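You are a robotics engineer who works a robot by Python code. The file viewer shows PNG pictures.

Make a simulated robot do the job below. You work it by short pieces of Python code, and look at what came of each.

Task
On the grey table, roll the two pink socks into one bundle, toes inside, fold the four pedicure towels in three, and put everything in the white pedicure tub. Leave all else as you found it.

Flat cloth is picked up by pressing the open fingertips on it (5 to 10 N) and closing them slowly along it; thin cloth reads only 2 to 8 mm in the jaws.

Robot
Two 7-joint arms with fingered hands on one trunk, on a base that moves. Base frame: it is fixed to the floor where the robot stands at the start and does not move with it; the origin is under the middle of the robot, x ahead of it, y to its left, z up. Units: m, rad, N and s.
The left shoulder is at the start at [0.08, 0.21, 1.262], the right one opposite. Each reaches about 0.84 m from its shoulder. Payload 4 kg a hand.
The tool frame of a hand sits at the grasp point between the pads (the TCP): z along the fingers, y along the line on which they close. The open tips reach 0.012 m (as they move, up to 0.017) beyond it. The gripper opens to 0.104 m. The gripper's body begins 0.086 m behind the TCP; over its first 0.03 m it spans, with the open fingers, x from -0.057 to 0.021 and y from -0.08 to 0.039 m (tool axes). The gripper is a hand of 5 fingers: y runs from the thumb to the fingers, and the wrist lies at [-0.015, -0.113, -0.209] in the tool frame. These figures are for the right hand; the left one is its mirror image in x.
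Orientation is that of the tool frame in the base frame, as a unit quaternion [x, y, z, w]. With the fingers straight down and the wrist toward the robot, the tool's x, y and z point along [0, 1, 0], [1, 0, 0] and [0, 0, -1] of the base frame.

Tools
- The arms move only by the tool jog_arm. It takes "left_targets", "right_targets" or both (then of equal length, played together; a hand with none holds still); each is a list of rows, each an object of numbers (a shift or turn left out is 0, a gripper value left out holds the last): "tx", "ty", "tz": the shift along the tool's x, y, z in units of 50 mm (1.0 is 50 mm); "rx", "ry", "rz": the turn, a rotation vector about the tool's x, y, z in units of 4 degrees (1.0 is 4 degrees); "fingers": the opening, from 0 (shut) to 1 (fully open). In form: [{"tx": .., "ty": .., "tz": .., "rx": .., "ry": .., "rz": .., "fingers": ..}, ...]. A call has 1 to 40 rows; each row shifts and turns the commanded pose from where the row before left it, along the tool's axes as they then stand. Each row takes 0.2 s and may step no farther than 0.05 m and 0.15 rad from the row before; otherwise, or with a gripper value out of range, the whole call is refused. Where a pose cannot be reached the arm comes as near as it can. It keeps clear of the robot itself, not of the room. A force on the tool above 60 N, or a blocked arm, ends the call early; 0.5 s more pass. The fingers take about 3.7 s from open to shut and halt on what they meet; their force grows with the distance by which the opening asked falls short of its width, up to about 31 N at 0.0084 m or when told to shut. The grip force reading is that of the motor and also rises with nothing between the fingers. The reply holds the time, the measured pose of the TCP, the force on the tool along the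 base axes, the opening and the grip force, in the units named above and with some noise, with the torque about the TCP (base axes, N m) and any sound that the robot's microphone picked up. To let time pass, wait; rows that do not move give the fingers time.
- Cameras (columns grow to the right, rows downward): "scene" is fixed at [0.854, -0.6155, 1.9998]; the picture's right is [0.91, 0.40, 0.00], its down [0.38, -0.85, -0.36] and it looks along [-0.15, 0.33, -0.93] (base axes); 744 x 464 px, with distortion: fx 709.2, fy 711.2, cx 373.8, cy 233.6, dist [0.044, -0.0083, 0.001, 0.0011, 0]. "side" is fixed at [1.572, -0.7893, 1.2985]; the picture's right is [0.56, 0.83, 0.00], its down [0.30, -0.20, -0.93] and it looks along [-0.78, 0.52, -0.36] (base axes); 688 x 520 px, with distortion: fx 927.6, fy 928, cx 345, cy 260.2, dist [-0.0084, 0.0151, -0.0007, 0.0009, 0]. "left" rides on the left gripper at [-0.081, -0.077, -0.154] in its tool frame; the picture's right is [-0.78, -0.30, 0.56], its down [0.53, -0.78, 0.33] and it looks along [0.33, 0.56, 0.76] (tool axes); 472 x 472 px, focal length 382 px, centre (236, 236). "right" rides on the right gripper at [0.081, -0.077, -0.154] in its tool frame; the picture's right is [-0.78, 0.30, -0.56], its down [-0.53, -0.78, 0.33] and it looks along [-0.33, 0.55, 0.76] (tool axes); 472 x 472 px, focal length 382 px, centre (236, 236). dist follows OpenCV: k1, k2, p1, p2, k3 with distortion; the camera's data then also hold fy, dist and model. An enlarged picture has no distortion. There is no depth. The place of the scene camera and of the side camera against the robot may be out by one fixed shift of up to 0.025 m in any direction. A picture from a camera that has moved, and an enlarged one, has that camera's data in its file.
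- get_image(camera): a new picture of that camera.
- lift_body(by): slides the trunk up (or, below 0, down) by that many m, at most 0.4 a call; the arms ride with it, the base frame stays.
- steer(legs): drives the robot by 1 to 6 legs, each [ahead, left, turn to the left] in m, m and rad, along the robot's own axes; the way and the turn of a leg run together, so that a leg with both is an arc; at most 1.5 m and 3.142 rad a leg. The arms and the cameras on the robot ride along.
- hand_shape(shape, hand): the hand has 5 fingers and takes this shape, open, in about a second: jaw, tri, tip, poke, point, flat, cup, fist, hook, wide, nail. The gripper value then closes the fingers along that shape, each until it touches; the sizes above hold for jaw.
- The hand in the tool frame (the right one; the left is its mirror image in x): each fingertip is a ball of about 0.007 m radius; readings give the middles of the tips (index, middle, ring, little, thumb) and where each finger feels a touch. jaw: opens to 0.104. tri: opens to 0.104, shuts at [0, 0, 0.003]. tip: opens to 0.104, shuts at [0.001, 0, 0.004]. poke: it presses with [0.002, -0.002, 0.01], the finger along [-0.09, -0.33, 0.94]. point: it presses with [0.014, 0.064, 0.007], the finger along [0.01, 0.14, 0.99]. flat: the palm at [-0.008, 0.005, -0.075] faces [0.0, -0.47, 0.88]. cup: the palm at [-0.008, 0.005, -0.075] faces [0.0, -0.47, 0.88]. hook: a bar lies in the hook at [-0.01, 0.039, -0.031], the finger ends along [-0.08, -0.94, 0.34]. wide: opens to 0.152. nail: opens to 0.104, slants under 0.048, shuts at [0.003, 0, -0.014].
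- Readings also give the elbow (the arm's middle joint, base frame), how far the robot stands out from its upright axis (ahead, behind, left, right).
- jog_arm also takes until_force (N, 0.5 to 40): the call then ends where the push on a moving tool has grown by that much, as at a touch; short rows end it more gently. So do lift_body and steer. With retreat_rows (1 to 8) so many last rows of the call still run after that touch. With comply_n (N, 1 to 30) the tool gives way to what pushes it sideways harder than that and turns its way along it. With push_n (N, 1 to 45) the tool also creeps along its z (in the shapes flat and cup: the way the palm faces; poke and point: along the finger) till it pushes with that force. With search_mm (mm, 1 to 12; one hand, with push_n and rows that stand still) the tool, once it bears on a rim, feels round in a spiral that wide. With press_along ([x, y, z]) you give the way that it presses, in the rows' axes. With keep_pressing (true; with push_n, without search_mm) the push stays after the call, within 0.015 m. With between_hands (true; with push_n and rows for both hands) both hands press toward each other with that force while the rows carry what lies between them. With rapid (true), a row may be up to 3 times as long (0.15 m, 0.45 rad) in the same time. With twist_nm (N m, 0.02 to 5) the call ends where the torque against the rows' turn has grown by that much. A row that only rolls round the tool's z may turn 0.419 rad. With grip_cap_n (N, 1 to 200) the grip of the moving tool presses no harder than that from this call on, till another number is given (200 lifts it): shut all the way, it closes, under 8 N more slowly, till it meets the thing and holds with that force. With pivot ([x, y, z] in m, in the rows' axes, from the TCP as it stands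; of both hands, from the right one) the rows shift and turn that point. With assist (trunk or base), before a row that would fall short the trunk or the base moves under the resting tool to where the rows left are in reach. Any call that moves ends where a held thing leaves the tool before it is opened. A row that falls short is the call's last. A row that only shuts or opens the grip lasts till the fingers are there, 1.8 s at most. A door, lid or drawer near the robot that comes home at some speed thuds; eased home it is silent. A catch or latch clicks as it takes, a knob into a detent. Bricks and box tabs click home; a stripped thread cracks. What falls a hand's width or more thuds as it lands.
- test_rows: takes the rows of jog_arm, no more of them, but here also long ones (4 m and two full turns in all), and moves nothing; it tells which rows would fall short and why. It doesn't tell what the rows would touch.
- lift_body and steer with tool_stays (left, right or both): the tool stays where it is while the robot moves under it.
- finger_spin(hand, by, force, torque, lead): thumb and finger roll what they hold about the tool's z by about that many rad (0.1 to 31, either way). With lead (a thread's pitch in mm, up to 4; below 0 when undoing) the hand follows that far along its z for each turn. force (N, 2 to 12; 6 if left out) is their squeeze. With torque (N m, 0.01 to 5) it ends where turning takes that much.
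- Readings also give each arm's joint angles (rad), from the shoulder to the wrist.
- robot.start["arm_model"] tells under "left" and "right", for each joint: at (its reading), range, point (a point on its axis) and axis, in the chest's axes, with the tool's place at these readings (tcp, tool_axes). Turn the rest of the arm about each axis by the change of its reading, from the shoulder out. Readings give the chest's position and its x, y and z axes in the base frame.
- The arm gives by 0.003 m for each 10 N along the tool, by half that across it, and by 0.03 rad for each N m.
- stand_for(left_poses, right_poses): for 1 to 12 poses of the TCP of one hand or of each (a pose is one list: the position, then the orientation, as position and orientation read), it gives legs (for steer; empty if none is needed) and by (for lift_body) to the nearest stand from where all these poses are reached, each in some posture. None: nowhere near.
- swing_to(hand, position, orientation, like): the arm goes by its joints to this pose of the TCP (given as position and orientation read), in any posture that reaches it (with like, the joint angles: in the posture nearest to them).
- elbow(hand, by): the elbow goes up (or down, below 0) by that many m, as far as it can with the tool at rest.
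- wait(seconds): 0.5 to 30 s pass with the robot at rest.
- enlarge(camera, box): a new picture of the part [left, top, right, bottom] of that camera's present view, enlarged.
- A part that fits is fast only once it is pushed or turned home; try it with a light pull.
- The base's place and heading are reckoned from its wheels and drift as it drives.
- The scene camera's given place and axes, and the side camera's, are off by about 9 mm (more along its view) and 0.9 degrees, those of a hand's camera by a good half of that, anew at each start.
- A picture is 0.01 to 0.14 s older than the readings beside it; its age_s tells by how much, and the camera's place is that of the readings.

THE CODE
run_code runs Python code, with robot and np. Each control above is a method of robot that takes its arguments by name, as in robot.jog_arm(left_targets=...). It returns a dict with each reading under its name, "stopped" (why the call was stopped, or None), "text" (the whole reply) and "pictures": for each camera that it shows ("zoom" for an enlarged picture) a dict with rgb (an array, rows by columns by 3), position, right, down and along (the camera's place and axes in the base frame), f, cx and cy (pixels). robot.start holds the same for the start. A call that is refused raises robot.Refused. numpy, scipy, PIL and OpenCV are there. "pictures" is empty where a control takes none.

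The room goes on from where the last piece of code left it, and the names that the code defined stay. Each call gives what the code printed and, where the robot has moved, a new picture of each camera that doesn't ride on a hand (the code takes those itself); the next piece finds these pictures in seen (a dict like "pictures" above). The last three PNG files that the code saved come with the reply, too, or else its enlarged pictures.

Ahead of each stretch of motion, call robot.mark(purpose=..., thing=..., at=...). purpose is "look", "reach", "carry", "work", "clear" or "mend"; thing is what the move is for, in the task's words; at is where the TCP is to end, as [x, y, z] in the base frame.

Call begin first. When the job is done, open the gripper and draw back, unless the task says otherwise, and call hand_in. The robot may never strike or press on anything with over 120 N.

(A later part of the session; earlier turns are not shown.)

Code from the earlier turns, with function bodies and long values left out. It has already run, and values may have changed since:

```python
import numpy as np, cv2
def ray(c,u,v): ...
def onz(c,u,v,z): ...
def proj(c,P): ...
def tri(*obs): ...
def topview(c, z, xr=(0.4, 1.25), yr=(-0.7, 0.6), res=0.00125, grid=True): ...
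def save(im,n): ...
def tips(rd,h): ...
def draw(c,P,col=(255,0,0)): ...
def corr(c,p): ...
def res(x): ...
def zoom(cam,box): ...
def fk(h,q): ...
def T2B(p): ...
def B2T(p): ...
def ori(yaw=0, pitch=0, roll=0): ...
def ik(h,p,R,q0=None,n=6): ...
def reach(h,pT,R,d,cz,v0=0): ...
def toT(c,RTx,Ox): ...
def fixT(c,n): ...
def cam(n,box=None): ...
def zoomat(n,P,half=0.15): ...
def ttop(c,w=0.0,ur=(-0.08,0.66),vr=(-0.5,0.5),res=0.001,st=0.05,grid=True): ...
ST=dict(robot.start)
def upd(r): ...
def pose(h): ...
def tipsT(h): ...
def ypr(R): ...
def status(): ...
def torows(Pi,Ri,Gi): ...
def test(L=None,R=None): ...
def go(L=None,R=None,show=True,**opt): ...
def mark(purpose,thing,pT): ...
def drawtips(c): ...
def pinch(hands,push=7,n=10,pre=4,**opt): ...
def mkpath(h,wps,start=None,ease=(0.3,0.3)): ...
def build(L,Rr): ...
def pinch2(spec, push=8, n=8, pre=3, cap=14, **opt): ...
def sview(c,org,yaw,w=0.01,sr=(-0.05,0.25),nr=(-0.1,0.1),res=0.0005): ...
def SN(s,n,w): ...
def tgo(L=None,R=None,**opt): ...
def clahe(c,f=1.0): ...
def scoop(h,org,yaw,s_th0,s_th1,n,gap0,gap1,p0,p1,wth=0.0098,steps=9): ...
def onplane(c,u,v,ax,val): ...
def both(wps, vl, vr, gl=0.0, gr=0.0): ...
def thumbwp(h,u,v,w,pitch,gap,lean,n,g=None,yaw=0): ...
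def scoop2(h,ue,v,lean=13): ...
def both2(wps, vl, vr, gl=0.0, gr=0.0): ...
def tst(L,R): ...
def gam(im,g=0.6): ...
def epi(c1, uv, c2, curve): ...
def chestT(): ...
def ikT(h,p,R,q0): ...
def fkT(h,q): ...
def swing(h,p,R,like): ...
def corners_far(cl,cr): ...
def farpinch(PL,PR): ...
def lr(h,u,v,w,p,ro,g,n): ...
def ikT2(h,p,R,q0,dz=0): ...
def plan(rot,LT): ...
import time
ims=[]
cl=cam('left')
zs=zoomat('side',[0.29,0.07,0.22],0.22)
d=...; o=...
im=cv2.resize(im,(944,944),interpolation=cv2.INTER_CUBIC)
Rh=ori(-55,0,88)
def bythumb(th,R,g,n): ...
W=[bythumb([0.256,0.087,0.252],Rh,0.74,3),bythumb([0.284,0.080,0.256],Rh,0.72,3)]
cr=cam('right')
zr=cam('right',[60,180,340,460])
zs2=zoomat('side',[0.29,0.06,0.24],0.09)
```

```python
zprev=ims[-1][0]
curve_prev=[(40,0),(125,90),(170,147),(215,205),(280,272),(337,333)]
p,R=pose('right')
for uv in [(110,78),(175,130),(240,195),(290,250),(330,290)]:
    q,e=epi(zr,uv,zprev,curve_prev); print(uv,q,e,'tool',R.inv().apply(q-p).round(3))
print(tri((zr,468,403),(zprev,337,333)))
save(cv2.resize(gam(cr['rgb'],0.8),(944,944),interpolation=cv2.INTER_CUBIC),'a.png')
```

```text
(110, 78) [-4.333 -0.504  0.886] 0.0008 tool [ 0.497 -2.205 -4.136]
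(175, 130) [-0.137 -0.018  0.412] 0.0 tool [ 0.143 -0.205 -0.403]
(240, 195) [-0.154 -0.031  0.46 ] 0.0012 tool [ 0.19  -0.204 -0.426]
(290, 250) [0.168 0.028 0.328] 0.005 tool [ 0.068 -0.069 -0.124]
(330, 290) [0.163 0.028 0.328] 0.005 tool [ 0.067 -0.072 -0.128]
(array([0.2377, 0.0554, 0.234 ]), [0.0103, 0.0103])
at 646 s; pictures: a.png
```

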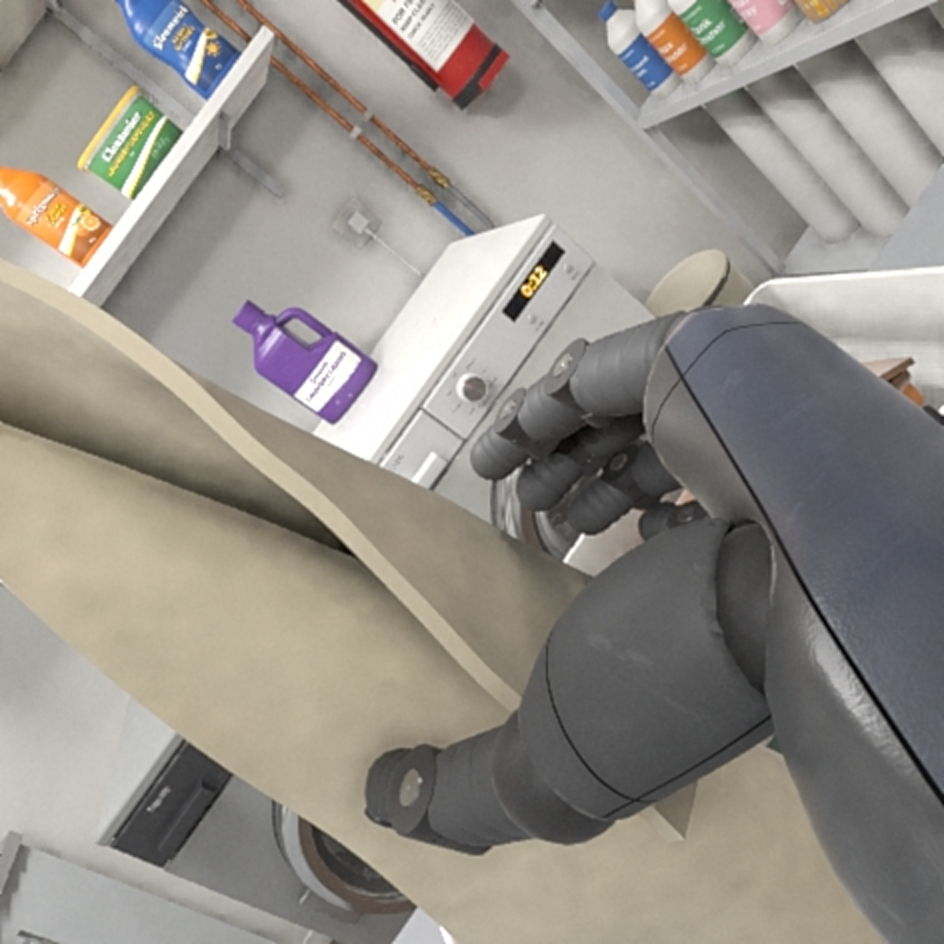

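```python
p,R=pose('right')
t=onz(cr,342,419,0.22); print('tip',t.round(3),R.inv().apply(t-p).round(3))
for px in [(520,705),(460,655),(400,597),(340,520),(240,445)]:
    o,d=ray(cr,px[0]/2,px[1]/2)
    print(px,[ ((o+d*t).round(3).tolist()) for t in (0.14,0.155,0.17)], R.inv().apply(o+d*0.155-p).round(3))
print(np.array(ST['right_fingertips']))
zs=zoomat('side',[0.29,0.06,0.24],0.12)
for q in [t]: print(proj(zs,q))
save(zs['rgb'],'a.png')
```

```text
tip [0.251 0.047 0.22 ] [-0.038 -0.038 -0.041]
(520, 705) [[0.253, 0.042, 0.266], [0.265, 0.045, 0.258], [0.277, 0.047, 0.25]] [ 0.001 -0.027 -0.032]
(460, 655) [[0.26, 0.041, 0.278], [0.273, 0.044, 0.271], [0.286, 0.047, 0.264]] [ 0.014 -0.022 -0.026]
(400, 597) [[0.266, 0.039, 0.291], [0.28, 0.042, 0.286], [0.294, 0.044, 0.28]] [ 0.028 -0.016 -0.022]
(340, 520) [[0.272, 0.034, 0.307], [0.287, 0.036, 0.303], [0.301, 0.038, 0.299]] [ 0.046 -0.007 -0.021]
(240, 445) [[0.277, 0.033, 0.328], [0.291, 0.035, 0.327], [0.306, 0.037, 0.325]] [ 0.07  -0.004 -0.018]
[[ 0.0056  0.0438  0.0043]
 [-0.0104  0.0434  0.0045]
 [-0.0284  0.045  -0.0003]
 [-0.043   0.0451 -0.0134]
 [ 0.     -0.0443  0.0027]]
[[269.4238 286.397 ]]
at 649 s; pictures: a.png
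```

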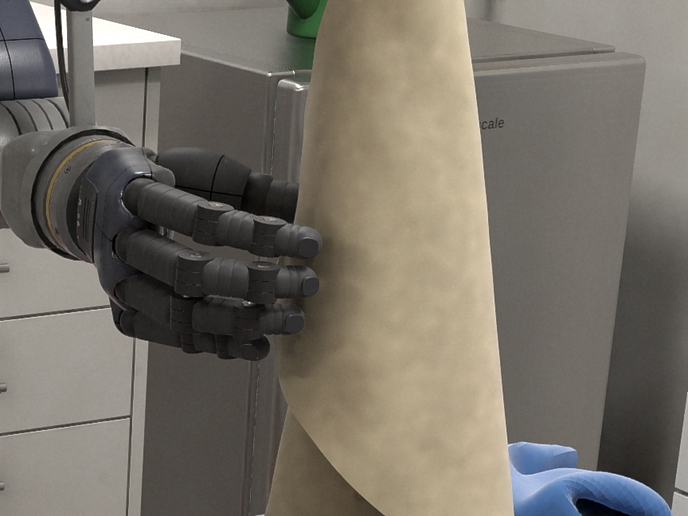

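```python
W=[bythumb([0.284,0.058,0.251],Rh,0.42,6),bythumb([0.281,0.044,0.246],Rh,0.16,6)]
print(W[-1][0])
mark('reach','cream pedicure towel',W[-1][0])
r=tgo(None,W,grip_cap_n=15)
cr=cam('right'); zr=cam('right',[100,200,360,460]); zs2=zoomat('side',[0.29,0.06,0.24],0.09)
save(gam(zr['rgb'],0.8),'a.png'); save(zs2['rgb'],'b.png')
print(tipsT('right').round(3))
```

```text
[0.2874 0.0296 0.2461]
["right joints allow a turn about the tool's z of: [0.349, -1.92]"]
t 651.4 stopped None
left p [0.3195 0.0609 0.4281] ypr [ 41.7 -28.1  36.1] F [ 0.5 -2.5  0.4] w 0.0034 gf 15.2 tipw [0.4267 0.4355 0.4432 0.4616 0.4251] q [-0.92  1.    0.4   0.96 -1.72 -1.9   0.74]
right p [0.288  0.0298 0.2464] ypr [-55.1   0.4  88. ] F [-5.6 -2.2 -2.8] w 0.0177 gf 9.8 tipw [0.2521 0.2353 0.2185 0.2037 0.2487] q [ 1.43 -0.99 -0.82  1.31  2.08 -0.74 -1.55]
[[0.297 0.022 0.252]
 [0.296 0.02  0.235]
 [0.294 0.02  0.218]
 [0.284 0.011 0.204]
 [0.285 0.033 0.249]]
at 651 s; pictures: scene, side, a.png, b.png
```

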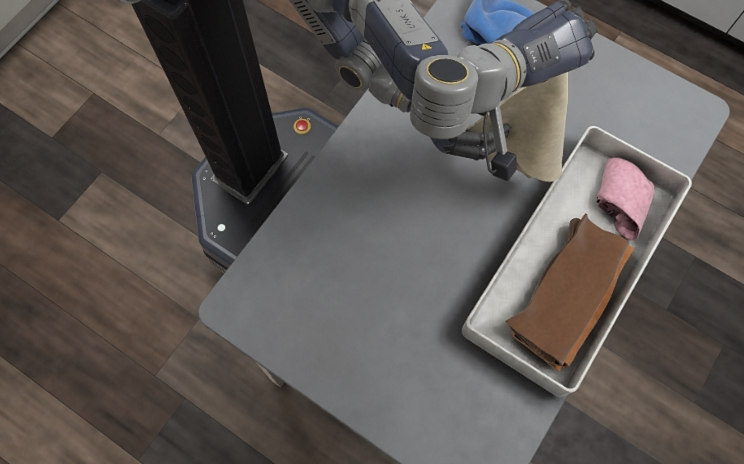

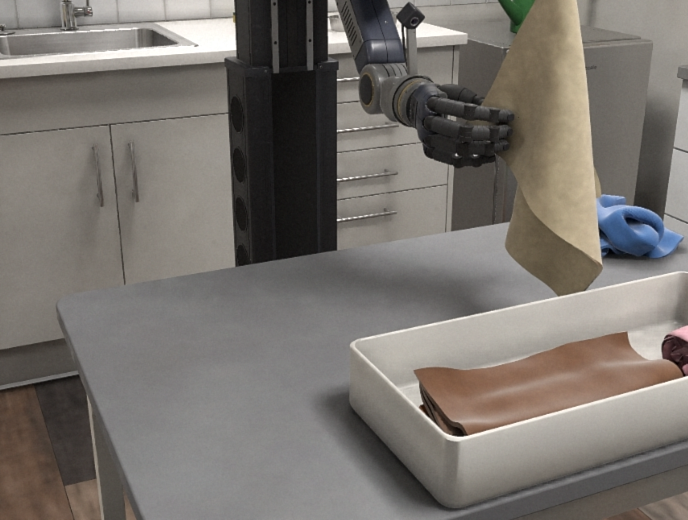

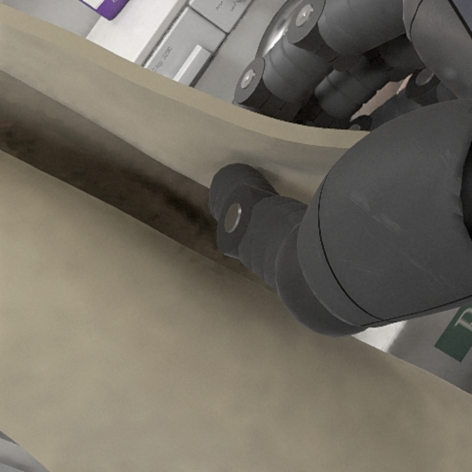

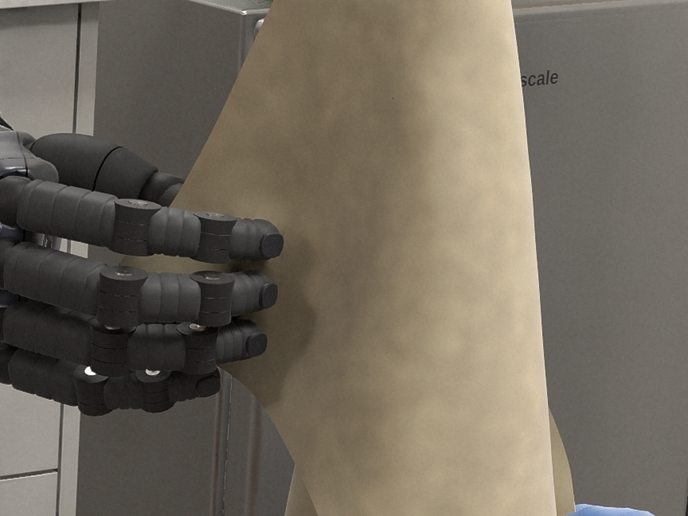

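```python
print(r['text'][-1500:])
p,R=pose('right')
# intersect rays with the pinch plane (tool y=0)
def onplane(c,u,v,p0,n):
    o,d=ray(c,u,v); return o+d*((p0-o)@n)/(d@n)
ny=R.apply([0,1,0])
for uv in [(270,0),(225,110),(180,205),(120,265),(220,370),(260,405)]:
    q=onplane(zs2,*uv,p,ny); print(uv,q.round(3),R.inv().apply(q-p).round(3))
print(proj(zs2,tipsT('right')).round(0))
```

```text
time_s: 651.4
left_position: [0.8646, -0.0323, 1.246]
left_orientation: [0.379, 0.844, 0.347, -0.152]
left_ft_force: [0.1, -2.5, 0.4]
left_ft_torque: [-0.14, 0.22, 0.22]
left_grip_width: 0.0034
left_finger_force: 15.2
left_shape: jaw
left_fingertips: [[-0.0064, 0.0101, 0.0039], [0.0111, 0.0077, 0.0027], [0.0276, 0.003, 0.0009], [0.0432, 0.0048, -0.0124], [0.0017, -0.0058, 0.0016]]
left_joint angles: [-0.923, 1.004, 0.401, 0.96, -1.723, -1.895, 0.735]
left_elbow: [0.558, -0.041, 1.235]
right_position: [0.8284, -0.0578, 1.0643]
right_orientation: [0.702, 0.156, 0.677, -0.156]
right_ft_force: [-5.9, -1.3, -2.8]
right_ft_torque: [-0.01, -0.31, 0.03]
right_grip_width: 0.0177
right_finger_force: 9.8
right_shape: jaw
right_fingertips: [[0.0059, 0.0116, 0.0029], [-0.0109, 0.013, 0.0016], [-0.0278, 0.0114, 0.0], [-0.043, 0.014, -0.0126], [0.0023, -0.0039, -0.0009]]
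right_joint angles: [1.433, -0.991, -0.815, 1.309, 2.08, -0.742, -1.552]
right_elbow: [0.375, 0.023, 1.259]
right joints allow a turn about the tool's z of: [0.349, -1.92]
trunk travel left (down, up): [-0.786, 0.054]
robot x, y, heading: [0.3406, -0.0178, -0.163]
stands out: [0.57, 0.27, 0.3, 0.29]
chest position: [0.3414, -0.0161, 1.4115]
chest axes: [[0.9861, -0.166, -0.002], [0.166, 0.9861, 0.0], [0.002, -0.0003, 1.0]]
(270, 0) [0.284 0.027 0.327] [ 0.081 -0.    -0.008]
(225, 110) [0.273 0.019 0.291] [ 0.044 -0.    -0.019]
(180, 205) [0.262 0.011 0.257] [ 0.01  -0.    -0.032]
(120, 265) [ 0.245 -0.     0.234] [-0.014 -0.    -0.052]
(220, 370) [0.276 0.022 0.203] [-0.044  0.    -0.013]
(260, 405) [0.288 0.031 0.192] [-0.054 -0.     0.003]
[[265. 239.]
 [255. 289.]
 [247. 337.]
 [205. 376.]
 [270. 239.]]
at 651 s; pictures: none, as the robot has not moved
```

```python
p,R=pose('right')
P2=p+R.apply([-0.015,0,-0.017])
mark('reach','cream pedicure towel',P2)
r=tgo(None,[(p,R,0.24,2),(P2,R,0.22,4),(P2,R,0.,4),(P2,R,0.,1)],grip_cap_n=15)
zr=cam('right',[100,200,360,460]); zs2=zoomat('side',[0.28,0.04,0.23],0.09)
save(gam(zr['rgb'],0.8),'a.png'); save(zs2['rgb'],'b.png')
print(ST['right_fingertips'], np.linalg.norm(pose('left')[0]-pose('right')[0]))
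```

```text
['left_mean force: [0.1, -2.49, 0.54]', 'right_mean force: [-4.42, -0.46, -2.62]', "right joints allow a turn about the tool's z of: [0.349, -2.094]"]
t 656.0 stopped None
left p [0.3195 0.0609 0.4281] ypr [ 41.7 -28.1  36.1] F [ 0.6 -2.3  0.5] w 0.0034 gf 15.4 tipw [0.4267 0.4355 0.4432 0.4616 0.4251] q [-0.92  1.    0.4   0.96 -1.72 -1.9   0.74]
right p [0.2733 0.02   0.2314] ypr [-55.1   0.4  88.1] F [-4.1 -1.1 -2.5] w 0.0078 gf 15.3 tipw [0.237  0.2206 0.2033 0.1894 0.2324] q [ 1.4  -0.96 -0.77  1.3   2.1  -0.78 -1.53]
[[0.0058, 0.0098, 0.0029], [-0.0106, 0.0102, 0.002], [-0.028, 0.0071, -0.0002], [-0.0423, 0.0083, -0.0123], [0.001, -0.0053, 0.0009]] 0.20616018044229598
at 656 s; pictures: scene, side, a.png, b.png
```

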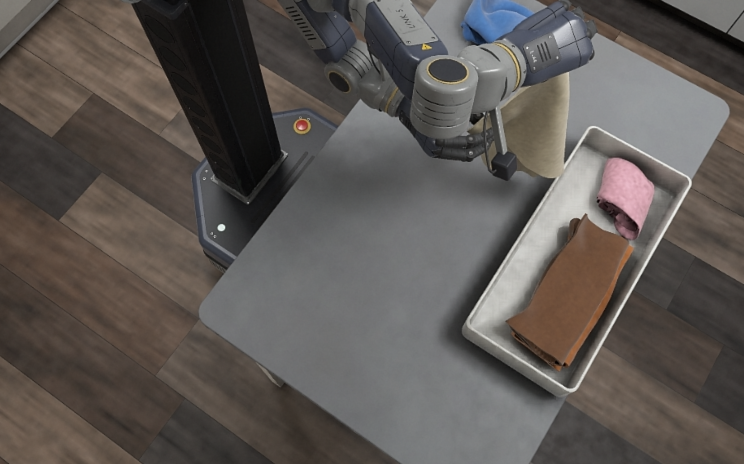

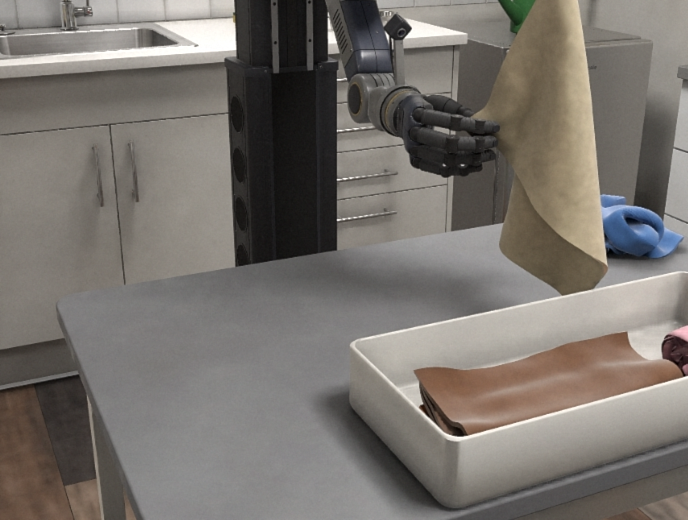

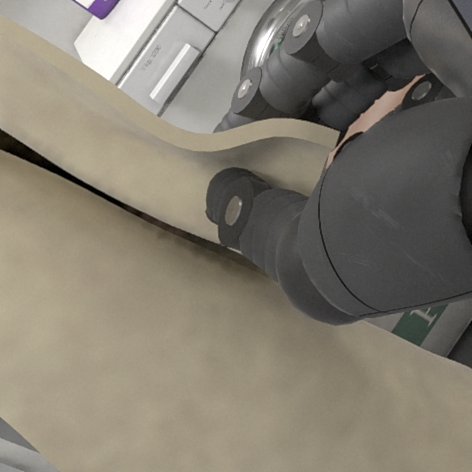

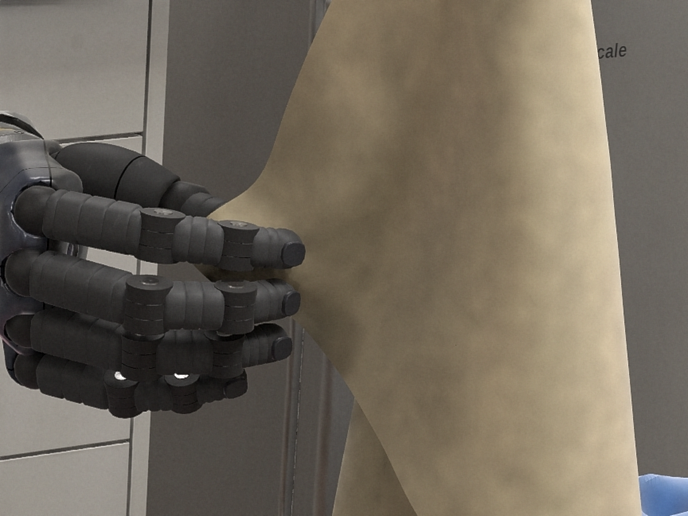

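```python
mark('work','cream pedicure towel',[0.31,0.10,0.345])
L=[([0.315,0.085,0.398],ori(22,-30,5),0.,6),([0.31,0.10,0.345],ori(0,-35,-28),0.,6)]
Rr=[([0.29,-0.07,0.28],ori(-28,-15,60),0.,6),([0.31,-0.10,0.345],ori(0,-35,28),0.,6)]
r=tgo(L,Rr)
if r:
    r=upd(robot.lift_body(by=-0.1,tool_stays='both')); status()
    zs=zoomat('side',[0.31,0.0,0.2],0.25); save(zs['rgb'],'a.png')
    zl=cam('left',[100,180,380,460]); zr=cam('right',[92,180,372,460]); save(gam(np.hstack([zl['rgb'],zr['rgb']]),0.7),'c.png')
```

```text
["left joints allow a turn about the tool's z of: [0.0, -0.698]", "right joints allow a turn about the tool's z of: [0.0, -1.92]", 'stops so far: 1', "stopped in row 3 (right hand): the arm was blocked (arm near the robot's body); the commanded pose is now the measured one"]
t 657.0 stopped stopped in row 3 (right hand): the arm was blocked (arm near the robot's body); the commanded pose is now the measured one
left p [0.3212 0.0646 0.4228] ypr [ 38.4 -27.3  30.7] F [-0.5 -1.3 -0.2] w 0.0034 gf 14.4 tipw [0.4215 0.4293 0.436  0.454  0.4197] q [-0.96  0.92  0.41  1.15 -1.66 -1.8   0.69]
right p [0.2772 0.008  0.2364] ypr [-50.8  -3.   83.8] F [-4.8 -2.2 -1.9] w 0.0061 gf 15.0 tipw [0.2427 0.225  0.2086 0.1949 0.238 ] q [ 1.32 -0.9  -0.81  1.41  2.03 -0.65 -1.45]
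t 658.0 stopped None
left p [0.3191 0.0642 0.4245] ypr [ 38.4 -27.6  30.6] F [-0.9 -0.7 -0.5] w 0.0034 gf 15.2 tipw [0.4233 0.431  0.4376 0.4556 0.4213] q [-0.96  0.95  0.39  1.16 -1.67 -1.81  0.65]
right p [0.2753 0.0083 0.237 ] ypr [-50.8  -3.   83.9] F [-6.1 -1.2 -2.2] w 0.0061 gf 15.2 tipw [0.2433 0.2256 0.2092 0.1955 0.2386] q [ 1.29 -0.92 -0.83  1.48  2.   -0.61 -1.42]
at 658 s; pictures: scene, side, a.png, c.png
```

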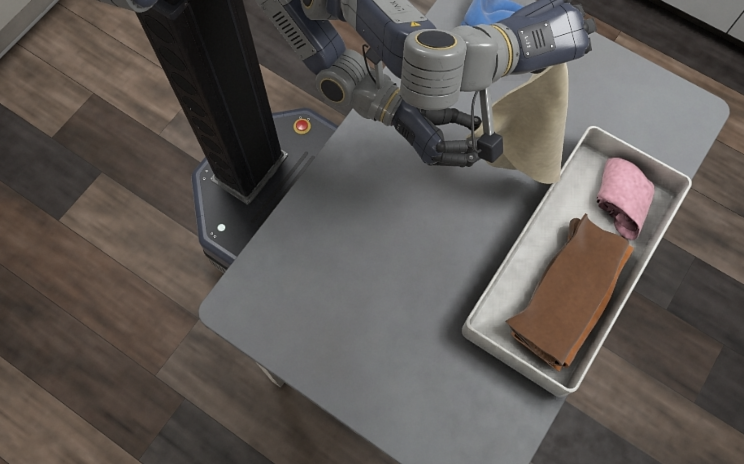

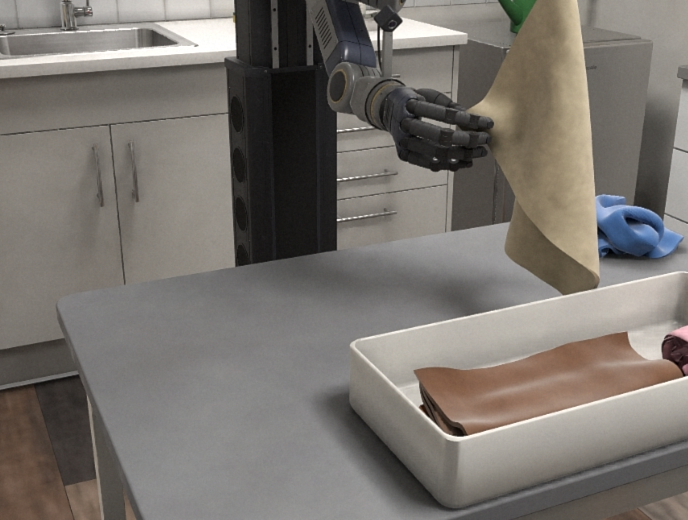

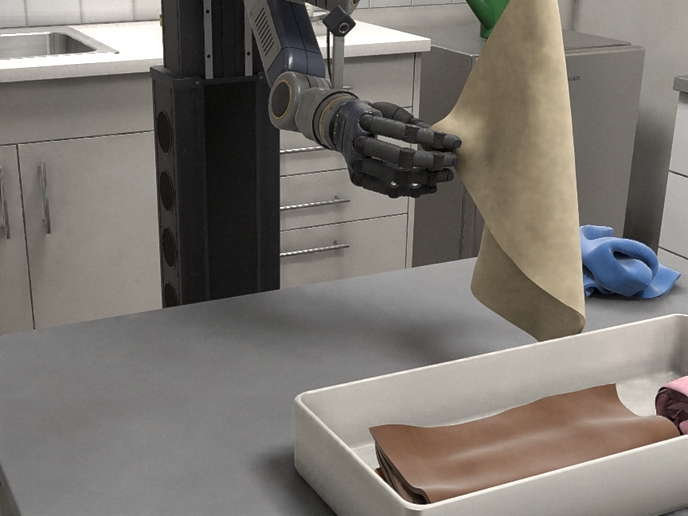

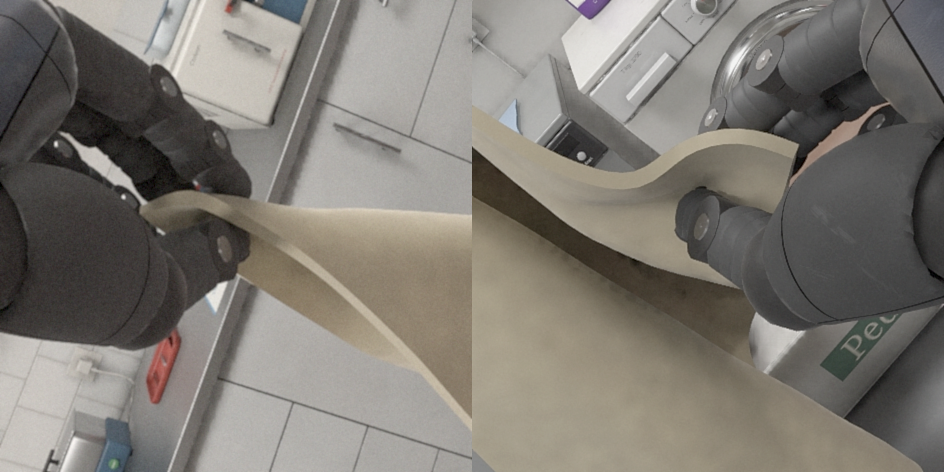

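```python
print(r['text'][-700:])
print(B2T(ST['right_elbow']),B2T(ST['left_elbow']),B2T(ST['chest position']) if 'chest position' in ST else [k for k in ST])
L=[([0.322,0.068,0.415],ori(34,-28,24),0.,4),([0.316,0.085,0.392],ori(20,-30,3),0.,5),([0.31,0.10,0.345],ori(0,-35,-28),0.,6)]
Rr=[([0.293,-0.015,0.240],ori(-30,-3,86),0.,4),([0.305,-0.07,0.28],ori(-12,-15,62),0.,5),([0.31,-0.10,0.345],ori(0,-35,28),0.,6)]
kw,_=build(L,Rr); print(robot.test_rows(**kw)['text'])
```

```text
_ft_torque: [-0.09, -0.44, -0.27]
right_grip_width: 0.0061
right_finger_force: 15.2
right_shape: jaw
right_fingertips: [[0.0063, 0.009, 0.0036], [-0.0117, 0.0105, 0.0024], [-0.0282, 0.0056, 0.0003], [-0.0434, 0.0056, -0.0123], [0.002, -0.0048, 0.0012]]
right_joint angles: [1.288, -0.925, -0.826, 1.48, 2.004, -0.607, -1.419]
right_elbow: [0.339, 0.008, 1.223]
right hand out of reach, approached as far as the arm can: row 1
trunk travel left (down, up): [-0.767, 0.073]
robot x, y, heading: [0.3406, -0.0178, -0.163]
stands out: [0.56, 0.27, 0.3, 0.3]
chest position: [0.3408, -0.0161, 1.3932]
chest axes: [[0.9861, -0.166, -0.0016], [0.166, 0.9861, 0.0001], [0.0016, -0.0004, 1.0]]
stops so far: 1
[-0.2056  0.0148  0.4051] [0.0048 0.005  0.3861] [-0.1999 -0.0087  0.5753]
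every row is in reach
left fingertips at the last pose, as now bent (base frame): [[0.869, -0.001, 1.168], [0.873, 0.014, 1.161], [0.875, 0.03, 1.154], [0.878, 0.049, 1.158], [0.858, 0.008, 1.159]]
right fingertips at the last pose, as now bent (base frame): [[0.837, -0.184, 1.168], [0.839, -0.2, 1.162], [0.836, -0.216, 1.155], [0.831, -0.235, 1.159], [0.825, -0.187, 1.16]]
at 661 s; pictures: scene, side
```

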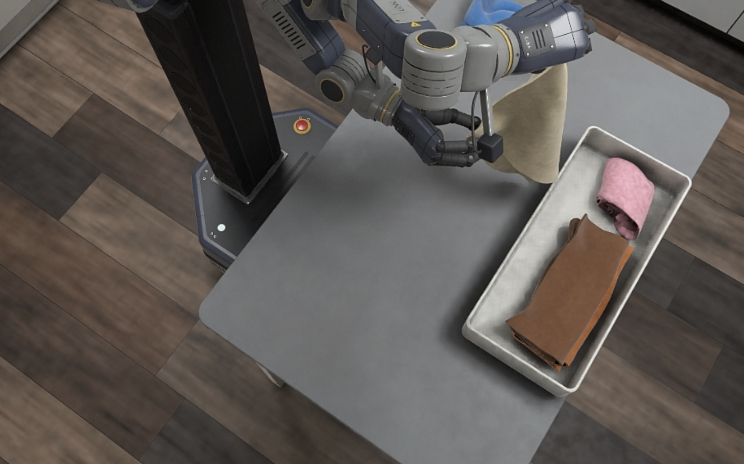

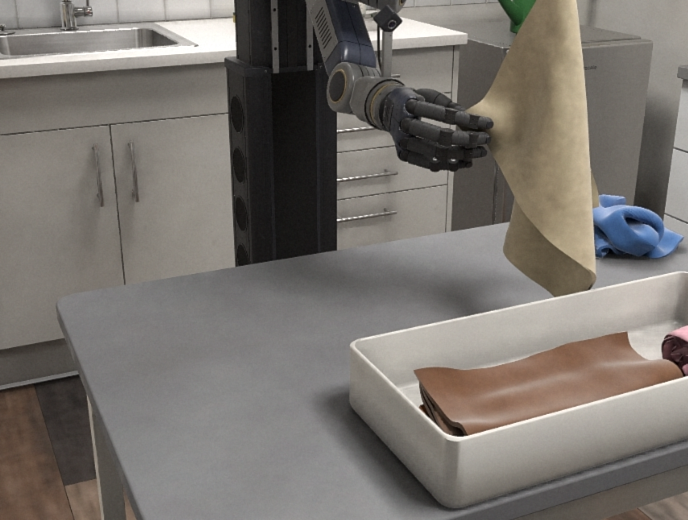

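```python
mark('work','cream pedicure towel',[0.31,0.10,0.345])
L=[([0.326,0.064,0.418],ori(34,-28,24),0.,5),([0.318,0.085,0.392],ori(20,-30,3),0.,5),([0.31,0.10,0.345],ori(0,-35,-28),0.,6)]
Rr=[([0.300,-0.018,0.238],ori(-30,-3,86),0.,5),([0.308,-0.07,0.28],ori(-12,-15,62),0.,5),([0.31,-0.10,0.345],ori(0,-35,28),0.,6)]
r=go(L,Rr)
print(B2T(ST['right_elbow']),B2T(ST['left_elbow']),[l for l in r['text'].split('\n') if 'trunk' in l])
zs=zoomat('side',[0.31,0.0,0.2],0.25); save(zs['rgb'],'a.png')
```

```text
["left joints allow a turn about the tool's z of: [4.189, -4.712]", "right joints allow a turn about the tool's z of: [1.745, -4.712]", 'stops so far: 1']
t 665.4 stopped None
left p [0.3101 0.0995 0.3446] ypr [  0.2 -35.  -28.3] F [ 0.3 -0.6 -0.5] w 0.0037 gf 14.8 tipw [0.35   0.3416 0.3349 0.3395 0.3414] q [-0.73 -0.03  0.76  2.05  0.6  -0.8  -0.12]
right p [ 0.3096 -0.1007  0.3452] ypr [  0.1 -35.4  28. ] F [-3.8 -1.5 -1.8] w 0.0061 gf 14.9 tipw [0.3502 0.3439 0.3374 0.3407 0.3427] q [ 0.9  -0.03 -0.91  2.04  0.54 -0.78 -0.11]
[-0.1488 -0.212   0.2751] [-0.147   0.2059  0.2751] ['trunk travel left (down, up): [-0.767, 0.073]']
at 665 s; pictures: scene, side, a.png
```

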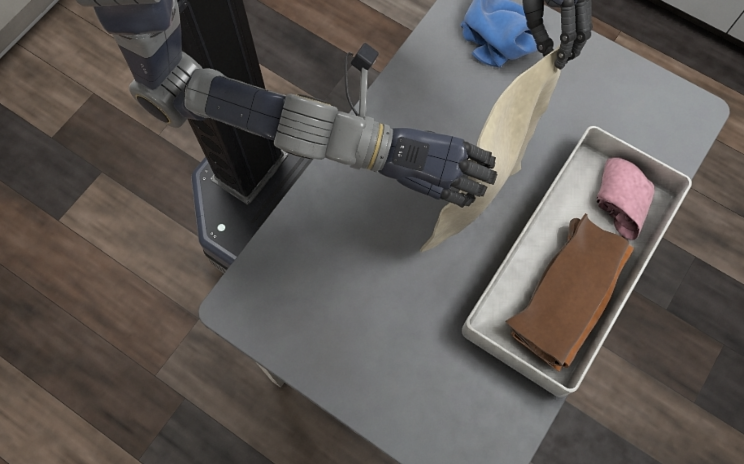

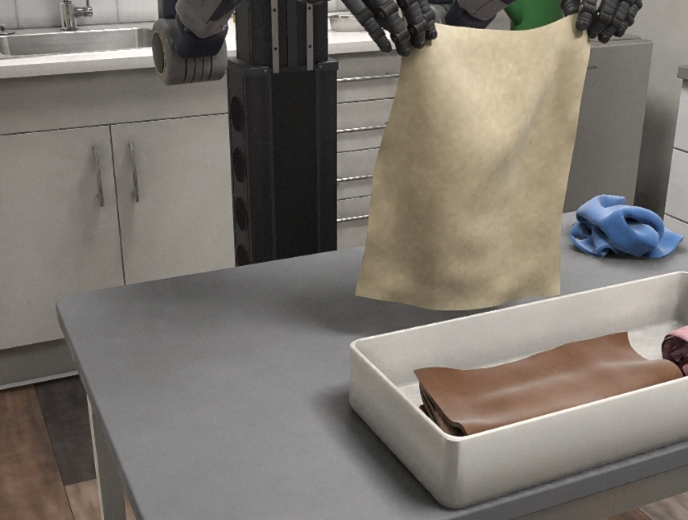

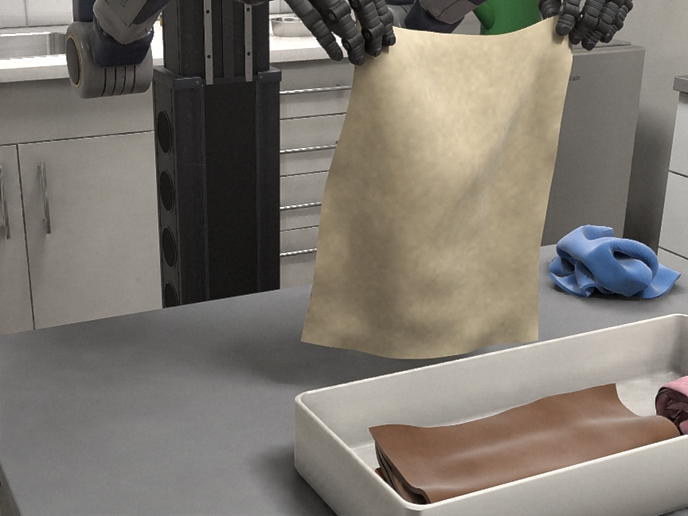

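```python
r=upd(robot.lift_body(by=-0.081,tool_stays='both')); status(); print([l for l in r['text'].split('\n') if 'trunk' in l or 'reach' in l])
time.sleep(2)
zs=zoomat('side',[0.31,0.0,0.2],0.25); zc=zoomat('scene',[0.31,0,0.15],0.22); save(zs['rgb'],'a.png'); save(zc['rgb'],'b.png')
zl=cam('left',[100,180,380,460]); zr=cam('right',[92,180,372,460]); save(gam(np.hstack([zl['rgb'],zr['rgb']]),0.7),'c.png')
```

```text
t 668.7 stopped None
left p [0.31   0.0994 0.3454] ypr [  0.2 -35.  -28.3] F [ 0.8 -0.4 -0.7] w 0.0037 gf 15.4 tipw [0.3508 0.3424 0.3357 0.3403 0.3422] q [-0.69  0.28  0.82  2.17  0.46 -1.2  -0.11]
right p [ 0.3102 -0.1011  0.3458] ypr [ -0.  -35.3  28. ] F [-2.8 -1.1 -0.8] w 0.0061 gf 15.2 tipw [0.3508 0.3445 0.338  0.3412 0.3433] q [ 0.79  0.32 -0.92  2.17  0.4  -1.    0.37]
['trunk travel left (down, up): [-0.686, 0.154]']
at 669 s; pictures: scene, side, a.png, b.png, c.png
```

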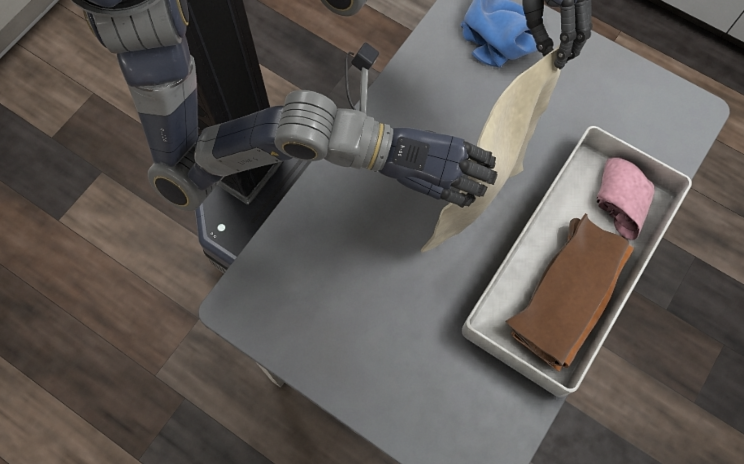

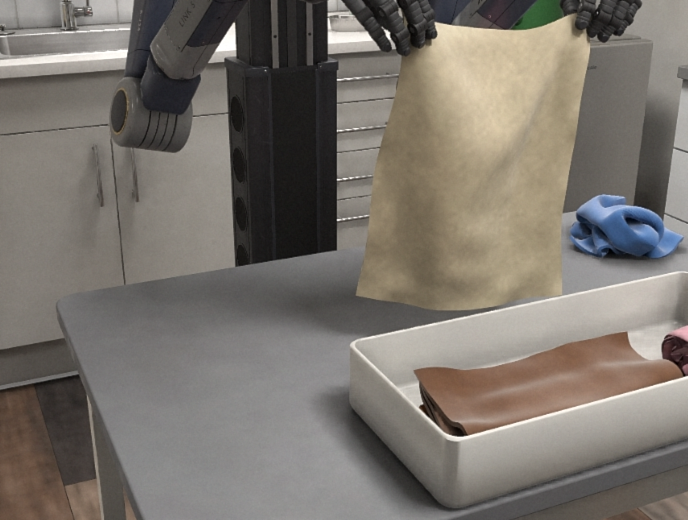

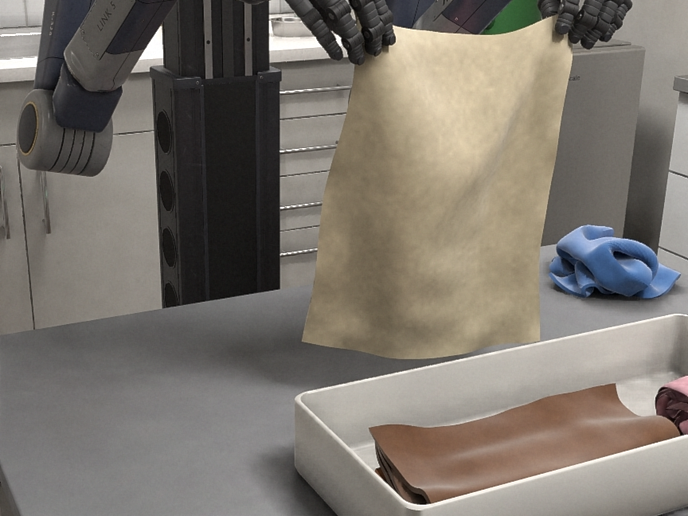

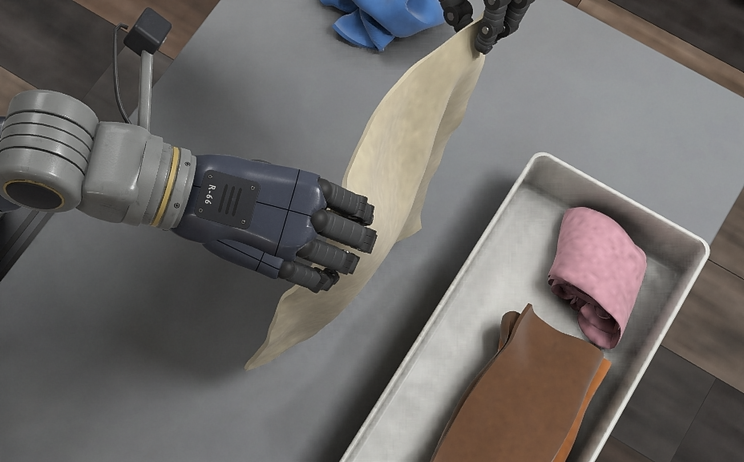

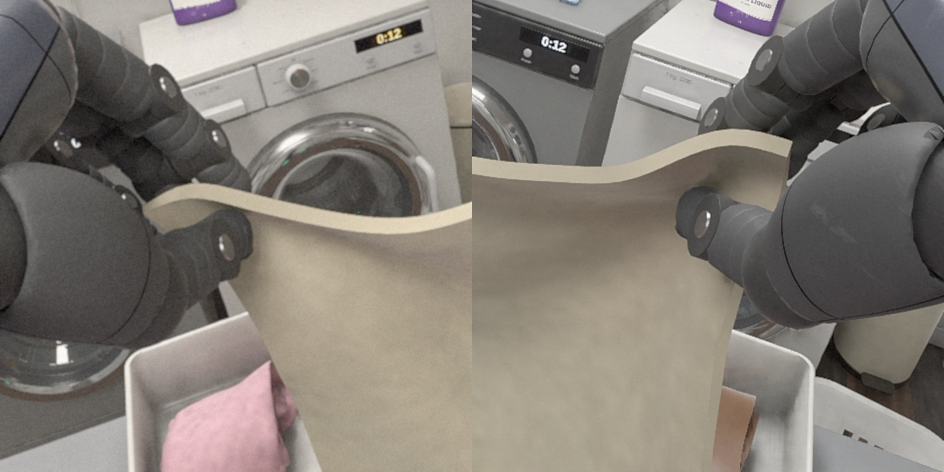

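```python
print(tri((zs,303,342),(zc,245,369)))
for uv in [(422,232),(398,241),(460,125)]: print(uv,tri((zs,539,340),(zc,*uv)))
curve=[(245,369),(262,366),(300,342),(335,318),(370,278),(398,241),(422,232)]
for uv in [(350,350),(410,359),(470,354)]: print(uv,epi(zs,uv,zc,curve))
print(epi(zs,(480,35),zc,[(345,180),(365,125),(395,80),(430,55),(478,20)]))
print([onz(zs,*uv,0.04).round(3) for uv in [(303,342),(350,350),(410,359),(470,354),(539,340)]])
```

```text
(array([ 0.2701, -0.1499,  0.0557]), [0.0006, 0.0006])
(422, 232) (array([0.3397, 0.0816, 0.0433]), [0.0005, 0.0005])
(398, 241) (array([0.3291, 0.0754, 0.0357]), [0.0132, 0.0132])
(460, 125) (array([0.2942, 0.1701, 0.0309]), [0.0464, 0.0464])
(350, 350) (array([ 0.292, -0.109,  0.049]), 0.0003)
(410, 359) (array([ 0.312, -0.052,  0.036]), 0.0)
(470, 354) (array([0.321, 0.012, 0.033]), 0.0006)
(array([0.275, 0.032, 0.341]), 0.0002)
[array([ 0.238, -0.134,  0.04 ]), array([ 0.275, -0.1  ,  0.04 ]), array([ 0.319, -0.056,  0.04 ]), array([0.333, 0.004, 0.04 ]), array([0.334, 0.087, 0.04 ])]
at 669 s; pictures: none, as the robot has not moved
```

```python
mark('work','cream pedicure towel',[0.082,0.104,0.12])
r=tgo([lr('left',0.338,0.104,0.333,-35,10,0.,4)],[lr('right',0.338,-0.104,0.329,-35,27,0.,4)])
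time.sleep(2.5)
zs=zoomat('side',[0.31,0.0,0.2],0.25); zc=zoomat('scene',[0.31,0,0.15],0.22); save(zs['rgb'],'a.png'); save(zc['rgb'],'b.png')
```

```text
["left joints allow a turn about the tool's z of: [4.189, -3.84]", "right joints allow a turn about the tool's z of: [1.396, -3.84]", 'stops so far: 1']
t 670.3 stopped None
left p [0.3382 0.1034 0.3328] ypr [ -0.1 -35.2  -9.9] F [ 1.  -1.2 -0.4] w 0.0034 gf 15.1 tipw [0.3363 0.3323 0.3299 0.3395 0.3293] q [-0.8   0.35  0.7   2.12 -0.06 -1.12 -0.05]
right p [ 0.338  -0.1037  0.3286] ypr [ -0.1 -34.9  27.1] F [-4.2  0.  -1. ] w 0.0061 gf 15.3 tipw [0.3334 0.3273 0.321  0.3245 0.3261] q [ 0.76  0.36 -0.91  2.06  0.4  -0.92  0.36]
at 672 s; pictures: scene, side, a.png, b.png
```

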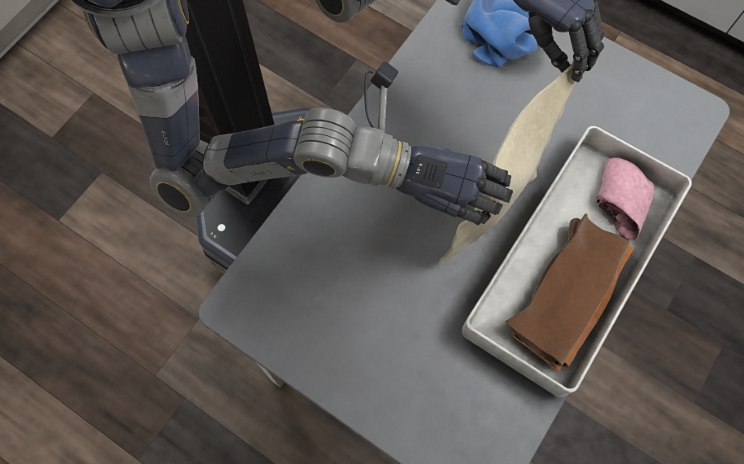

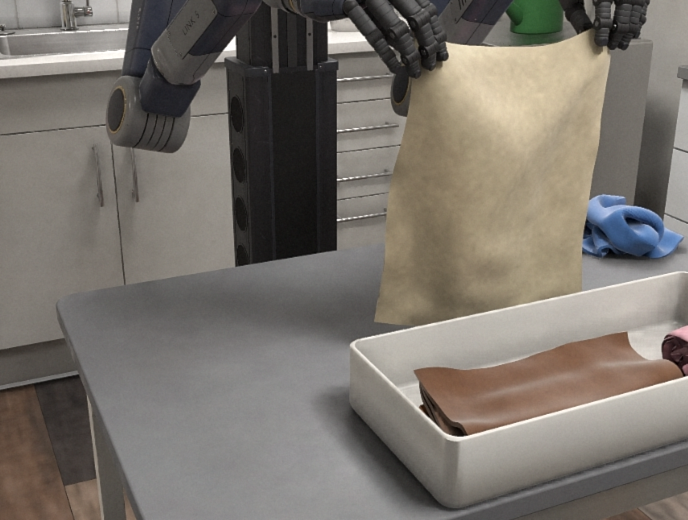

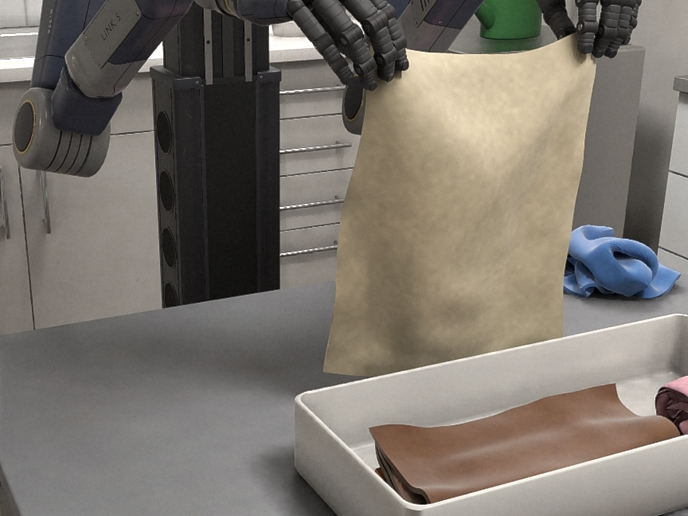

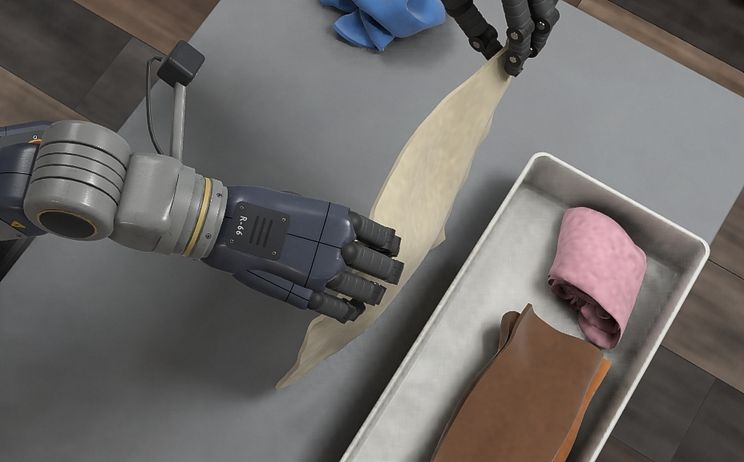

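```python
a=tri((zs,323,372),(zc,277,388)); print(a)
pl,Rl=pose('left'); pr,Rr_=pose('right')
print('right side',np.linalg.norm(a[0]-pr))
# left bottom corner: scene ray + side silhouette x=562
o,d=ray(zc,445,238)
for w in (0.015,0.025,0.035): q=onz(zc,445,238,w); print(q.round(3),proj(zs,q).round(0),np.linalg.norm(q-pl).round(3),np.linalg.norm(q-a[0]).round(3))
zl=cam('left',[100,180,380,460]); zr=cam('right',[92,180,372,460]); save(gam(np.hstack([zl['rgb'],zr['rgb']]),0.7),'c.png')
z1=zoomat('side',pl,0.05); z2=zoomat('side',pr,0.05); save(np.hstack([z2['rgb'],z1['rgb']]),'a.png')
```

```text
(array([ 0.3042, -0.1438,  0.0372]), [0.0004, 0.0004])
right side 0.2960851276140595
[0.361 0.104 0.015] [[567. 370.]] 0.319 0.255
[0.362 0.098 0.025] [[564. 362.]] 0.309 0.249
[0.362 0.093 0.035] [[561. 354.]] 0.299 0.244
at 672 s; pictures: c.png, a.png
```

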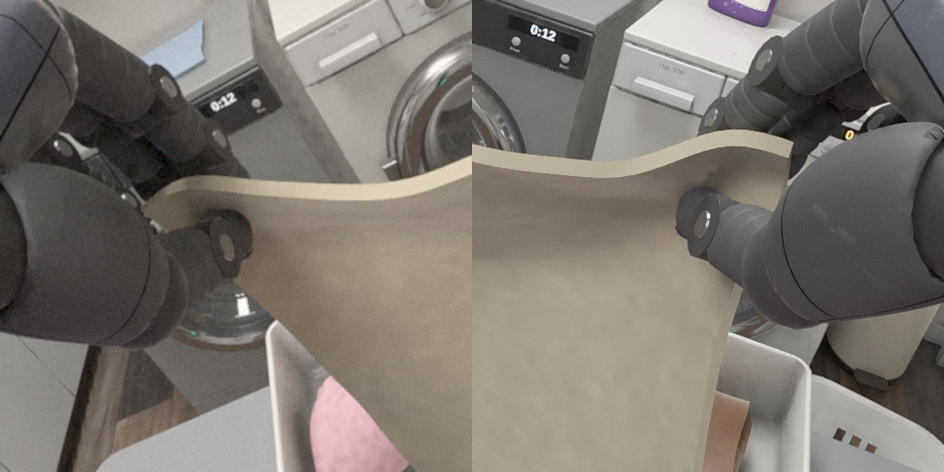

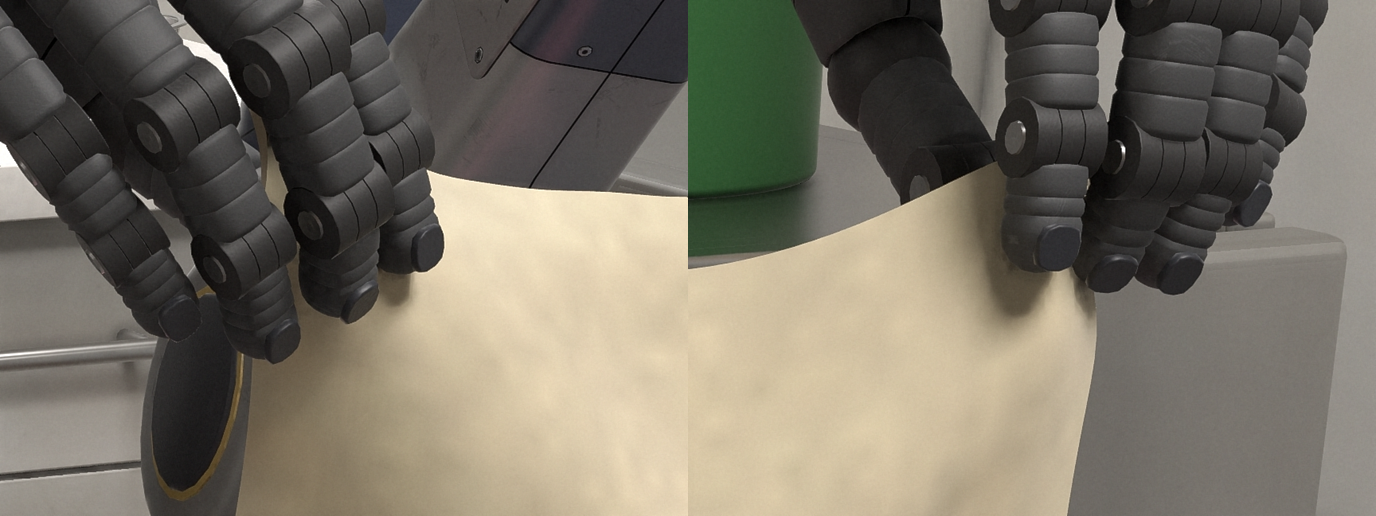

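```python
def offs(W,d): return [(np.array(p)+np.array(dd),R,g,n) for (p,R,g,n),dd in zip(W,d)]
Lw=[lr('left',0.312,0.107,0.303,-35,14,0.,4),lr('left',0.246,0.107,0.280,-32,14,0.,4),lr('left',0.162,0.107,0.206,-26,14,0.,5),lr('left',0.076,0.107,0.124,-16,14,0.,6)]
Rw=[lr('right',0.320,-0.107,0.292,-35,27,0.,4),lr('right',0.255,-0.107,0.269,-32,25,0.,4),lr('right',0.172,-0.107,0.197,-26,22,0.,5),lr('right',0.085,-0.107,0.118,-16,18,0.,6)]
r=tgo(Lw,Rw)
zc=zoomat('scene',[0.2,0,0],0.2)
save(ttop(zc,0.004,(0.03,0.40),(-0.2,0.2),0.0006,0.02),'a.png')
zs=zoomat('side',[0.2,0.0,0.05],0.17); save(zs['rgb'],'b.png')
```

```text
["left joints allow a turn about the tool's z of: [0.698, -1.047]", "right joints allow a turn about the tool's z of: [0.175, -0.873]", 'stops so far: 1']
t 678.1 stopped None
left p [0.0763 0.1088 0.1246] ypr [ -0.1 -16.  -14. ] F [-0.2 -0.8  0.6] w 0.0034 gf 15.1 tipw [0.1252 0.121  0.1181 0.1274 0.1222] q [-0.54 -0.94 -0.03  2.28 -0.62 -0.5   1.02]
right p [ 0.0853 -0.1073  0.1183] ypr [  0.3 -16.1  18. ] F [-3.2 -0.1 -1.3] w 0.0061 gf 14.3 tipw [0.1194 0.1147 0.1112 0.1182 0.1166] q [ 0.04 -0.91 -0.16  2.23  0.33 -0.41 -0.18]
at 678 s; pictures: scene, side, a.png, b.png
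```

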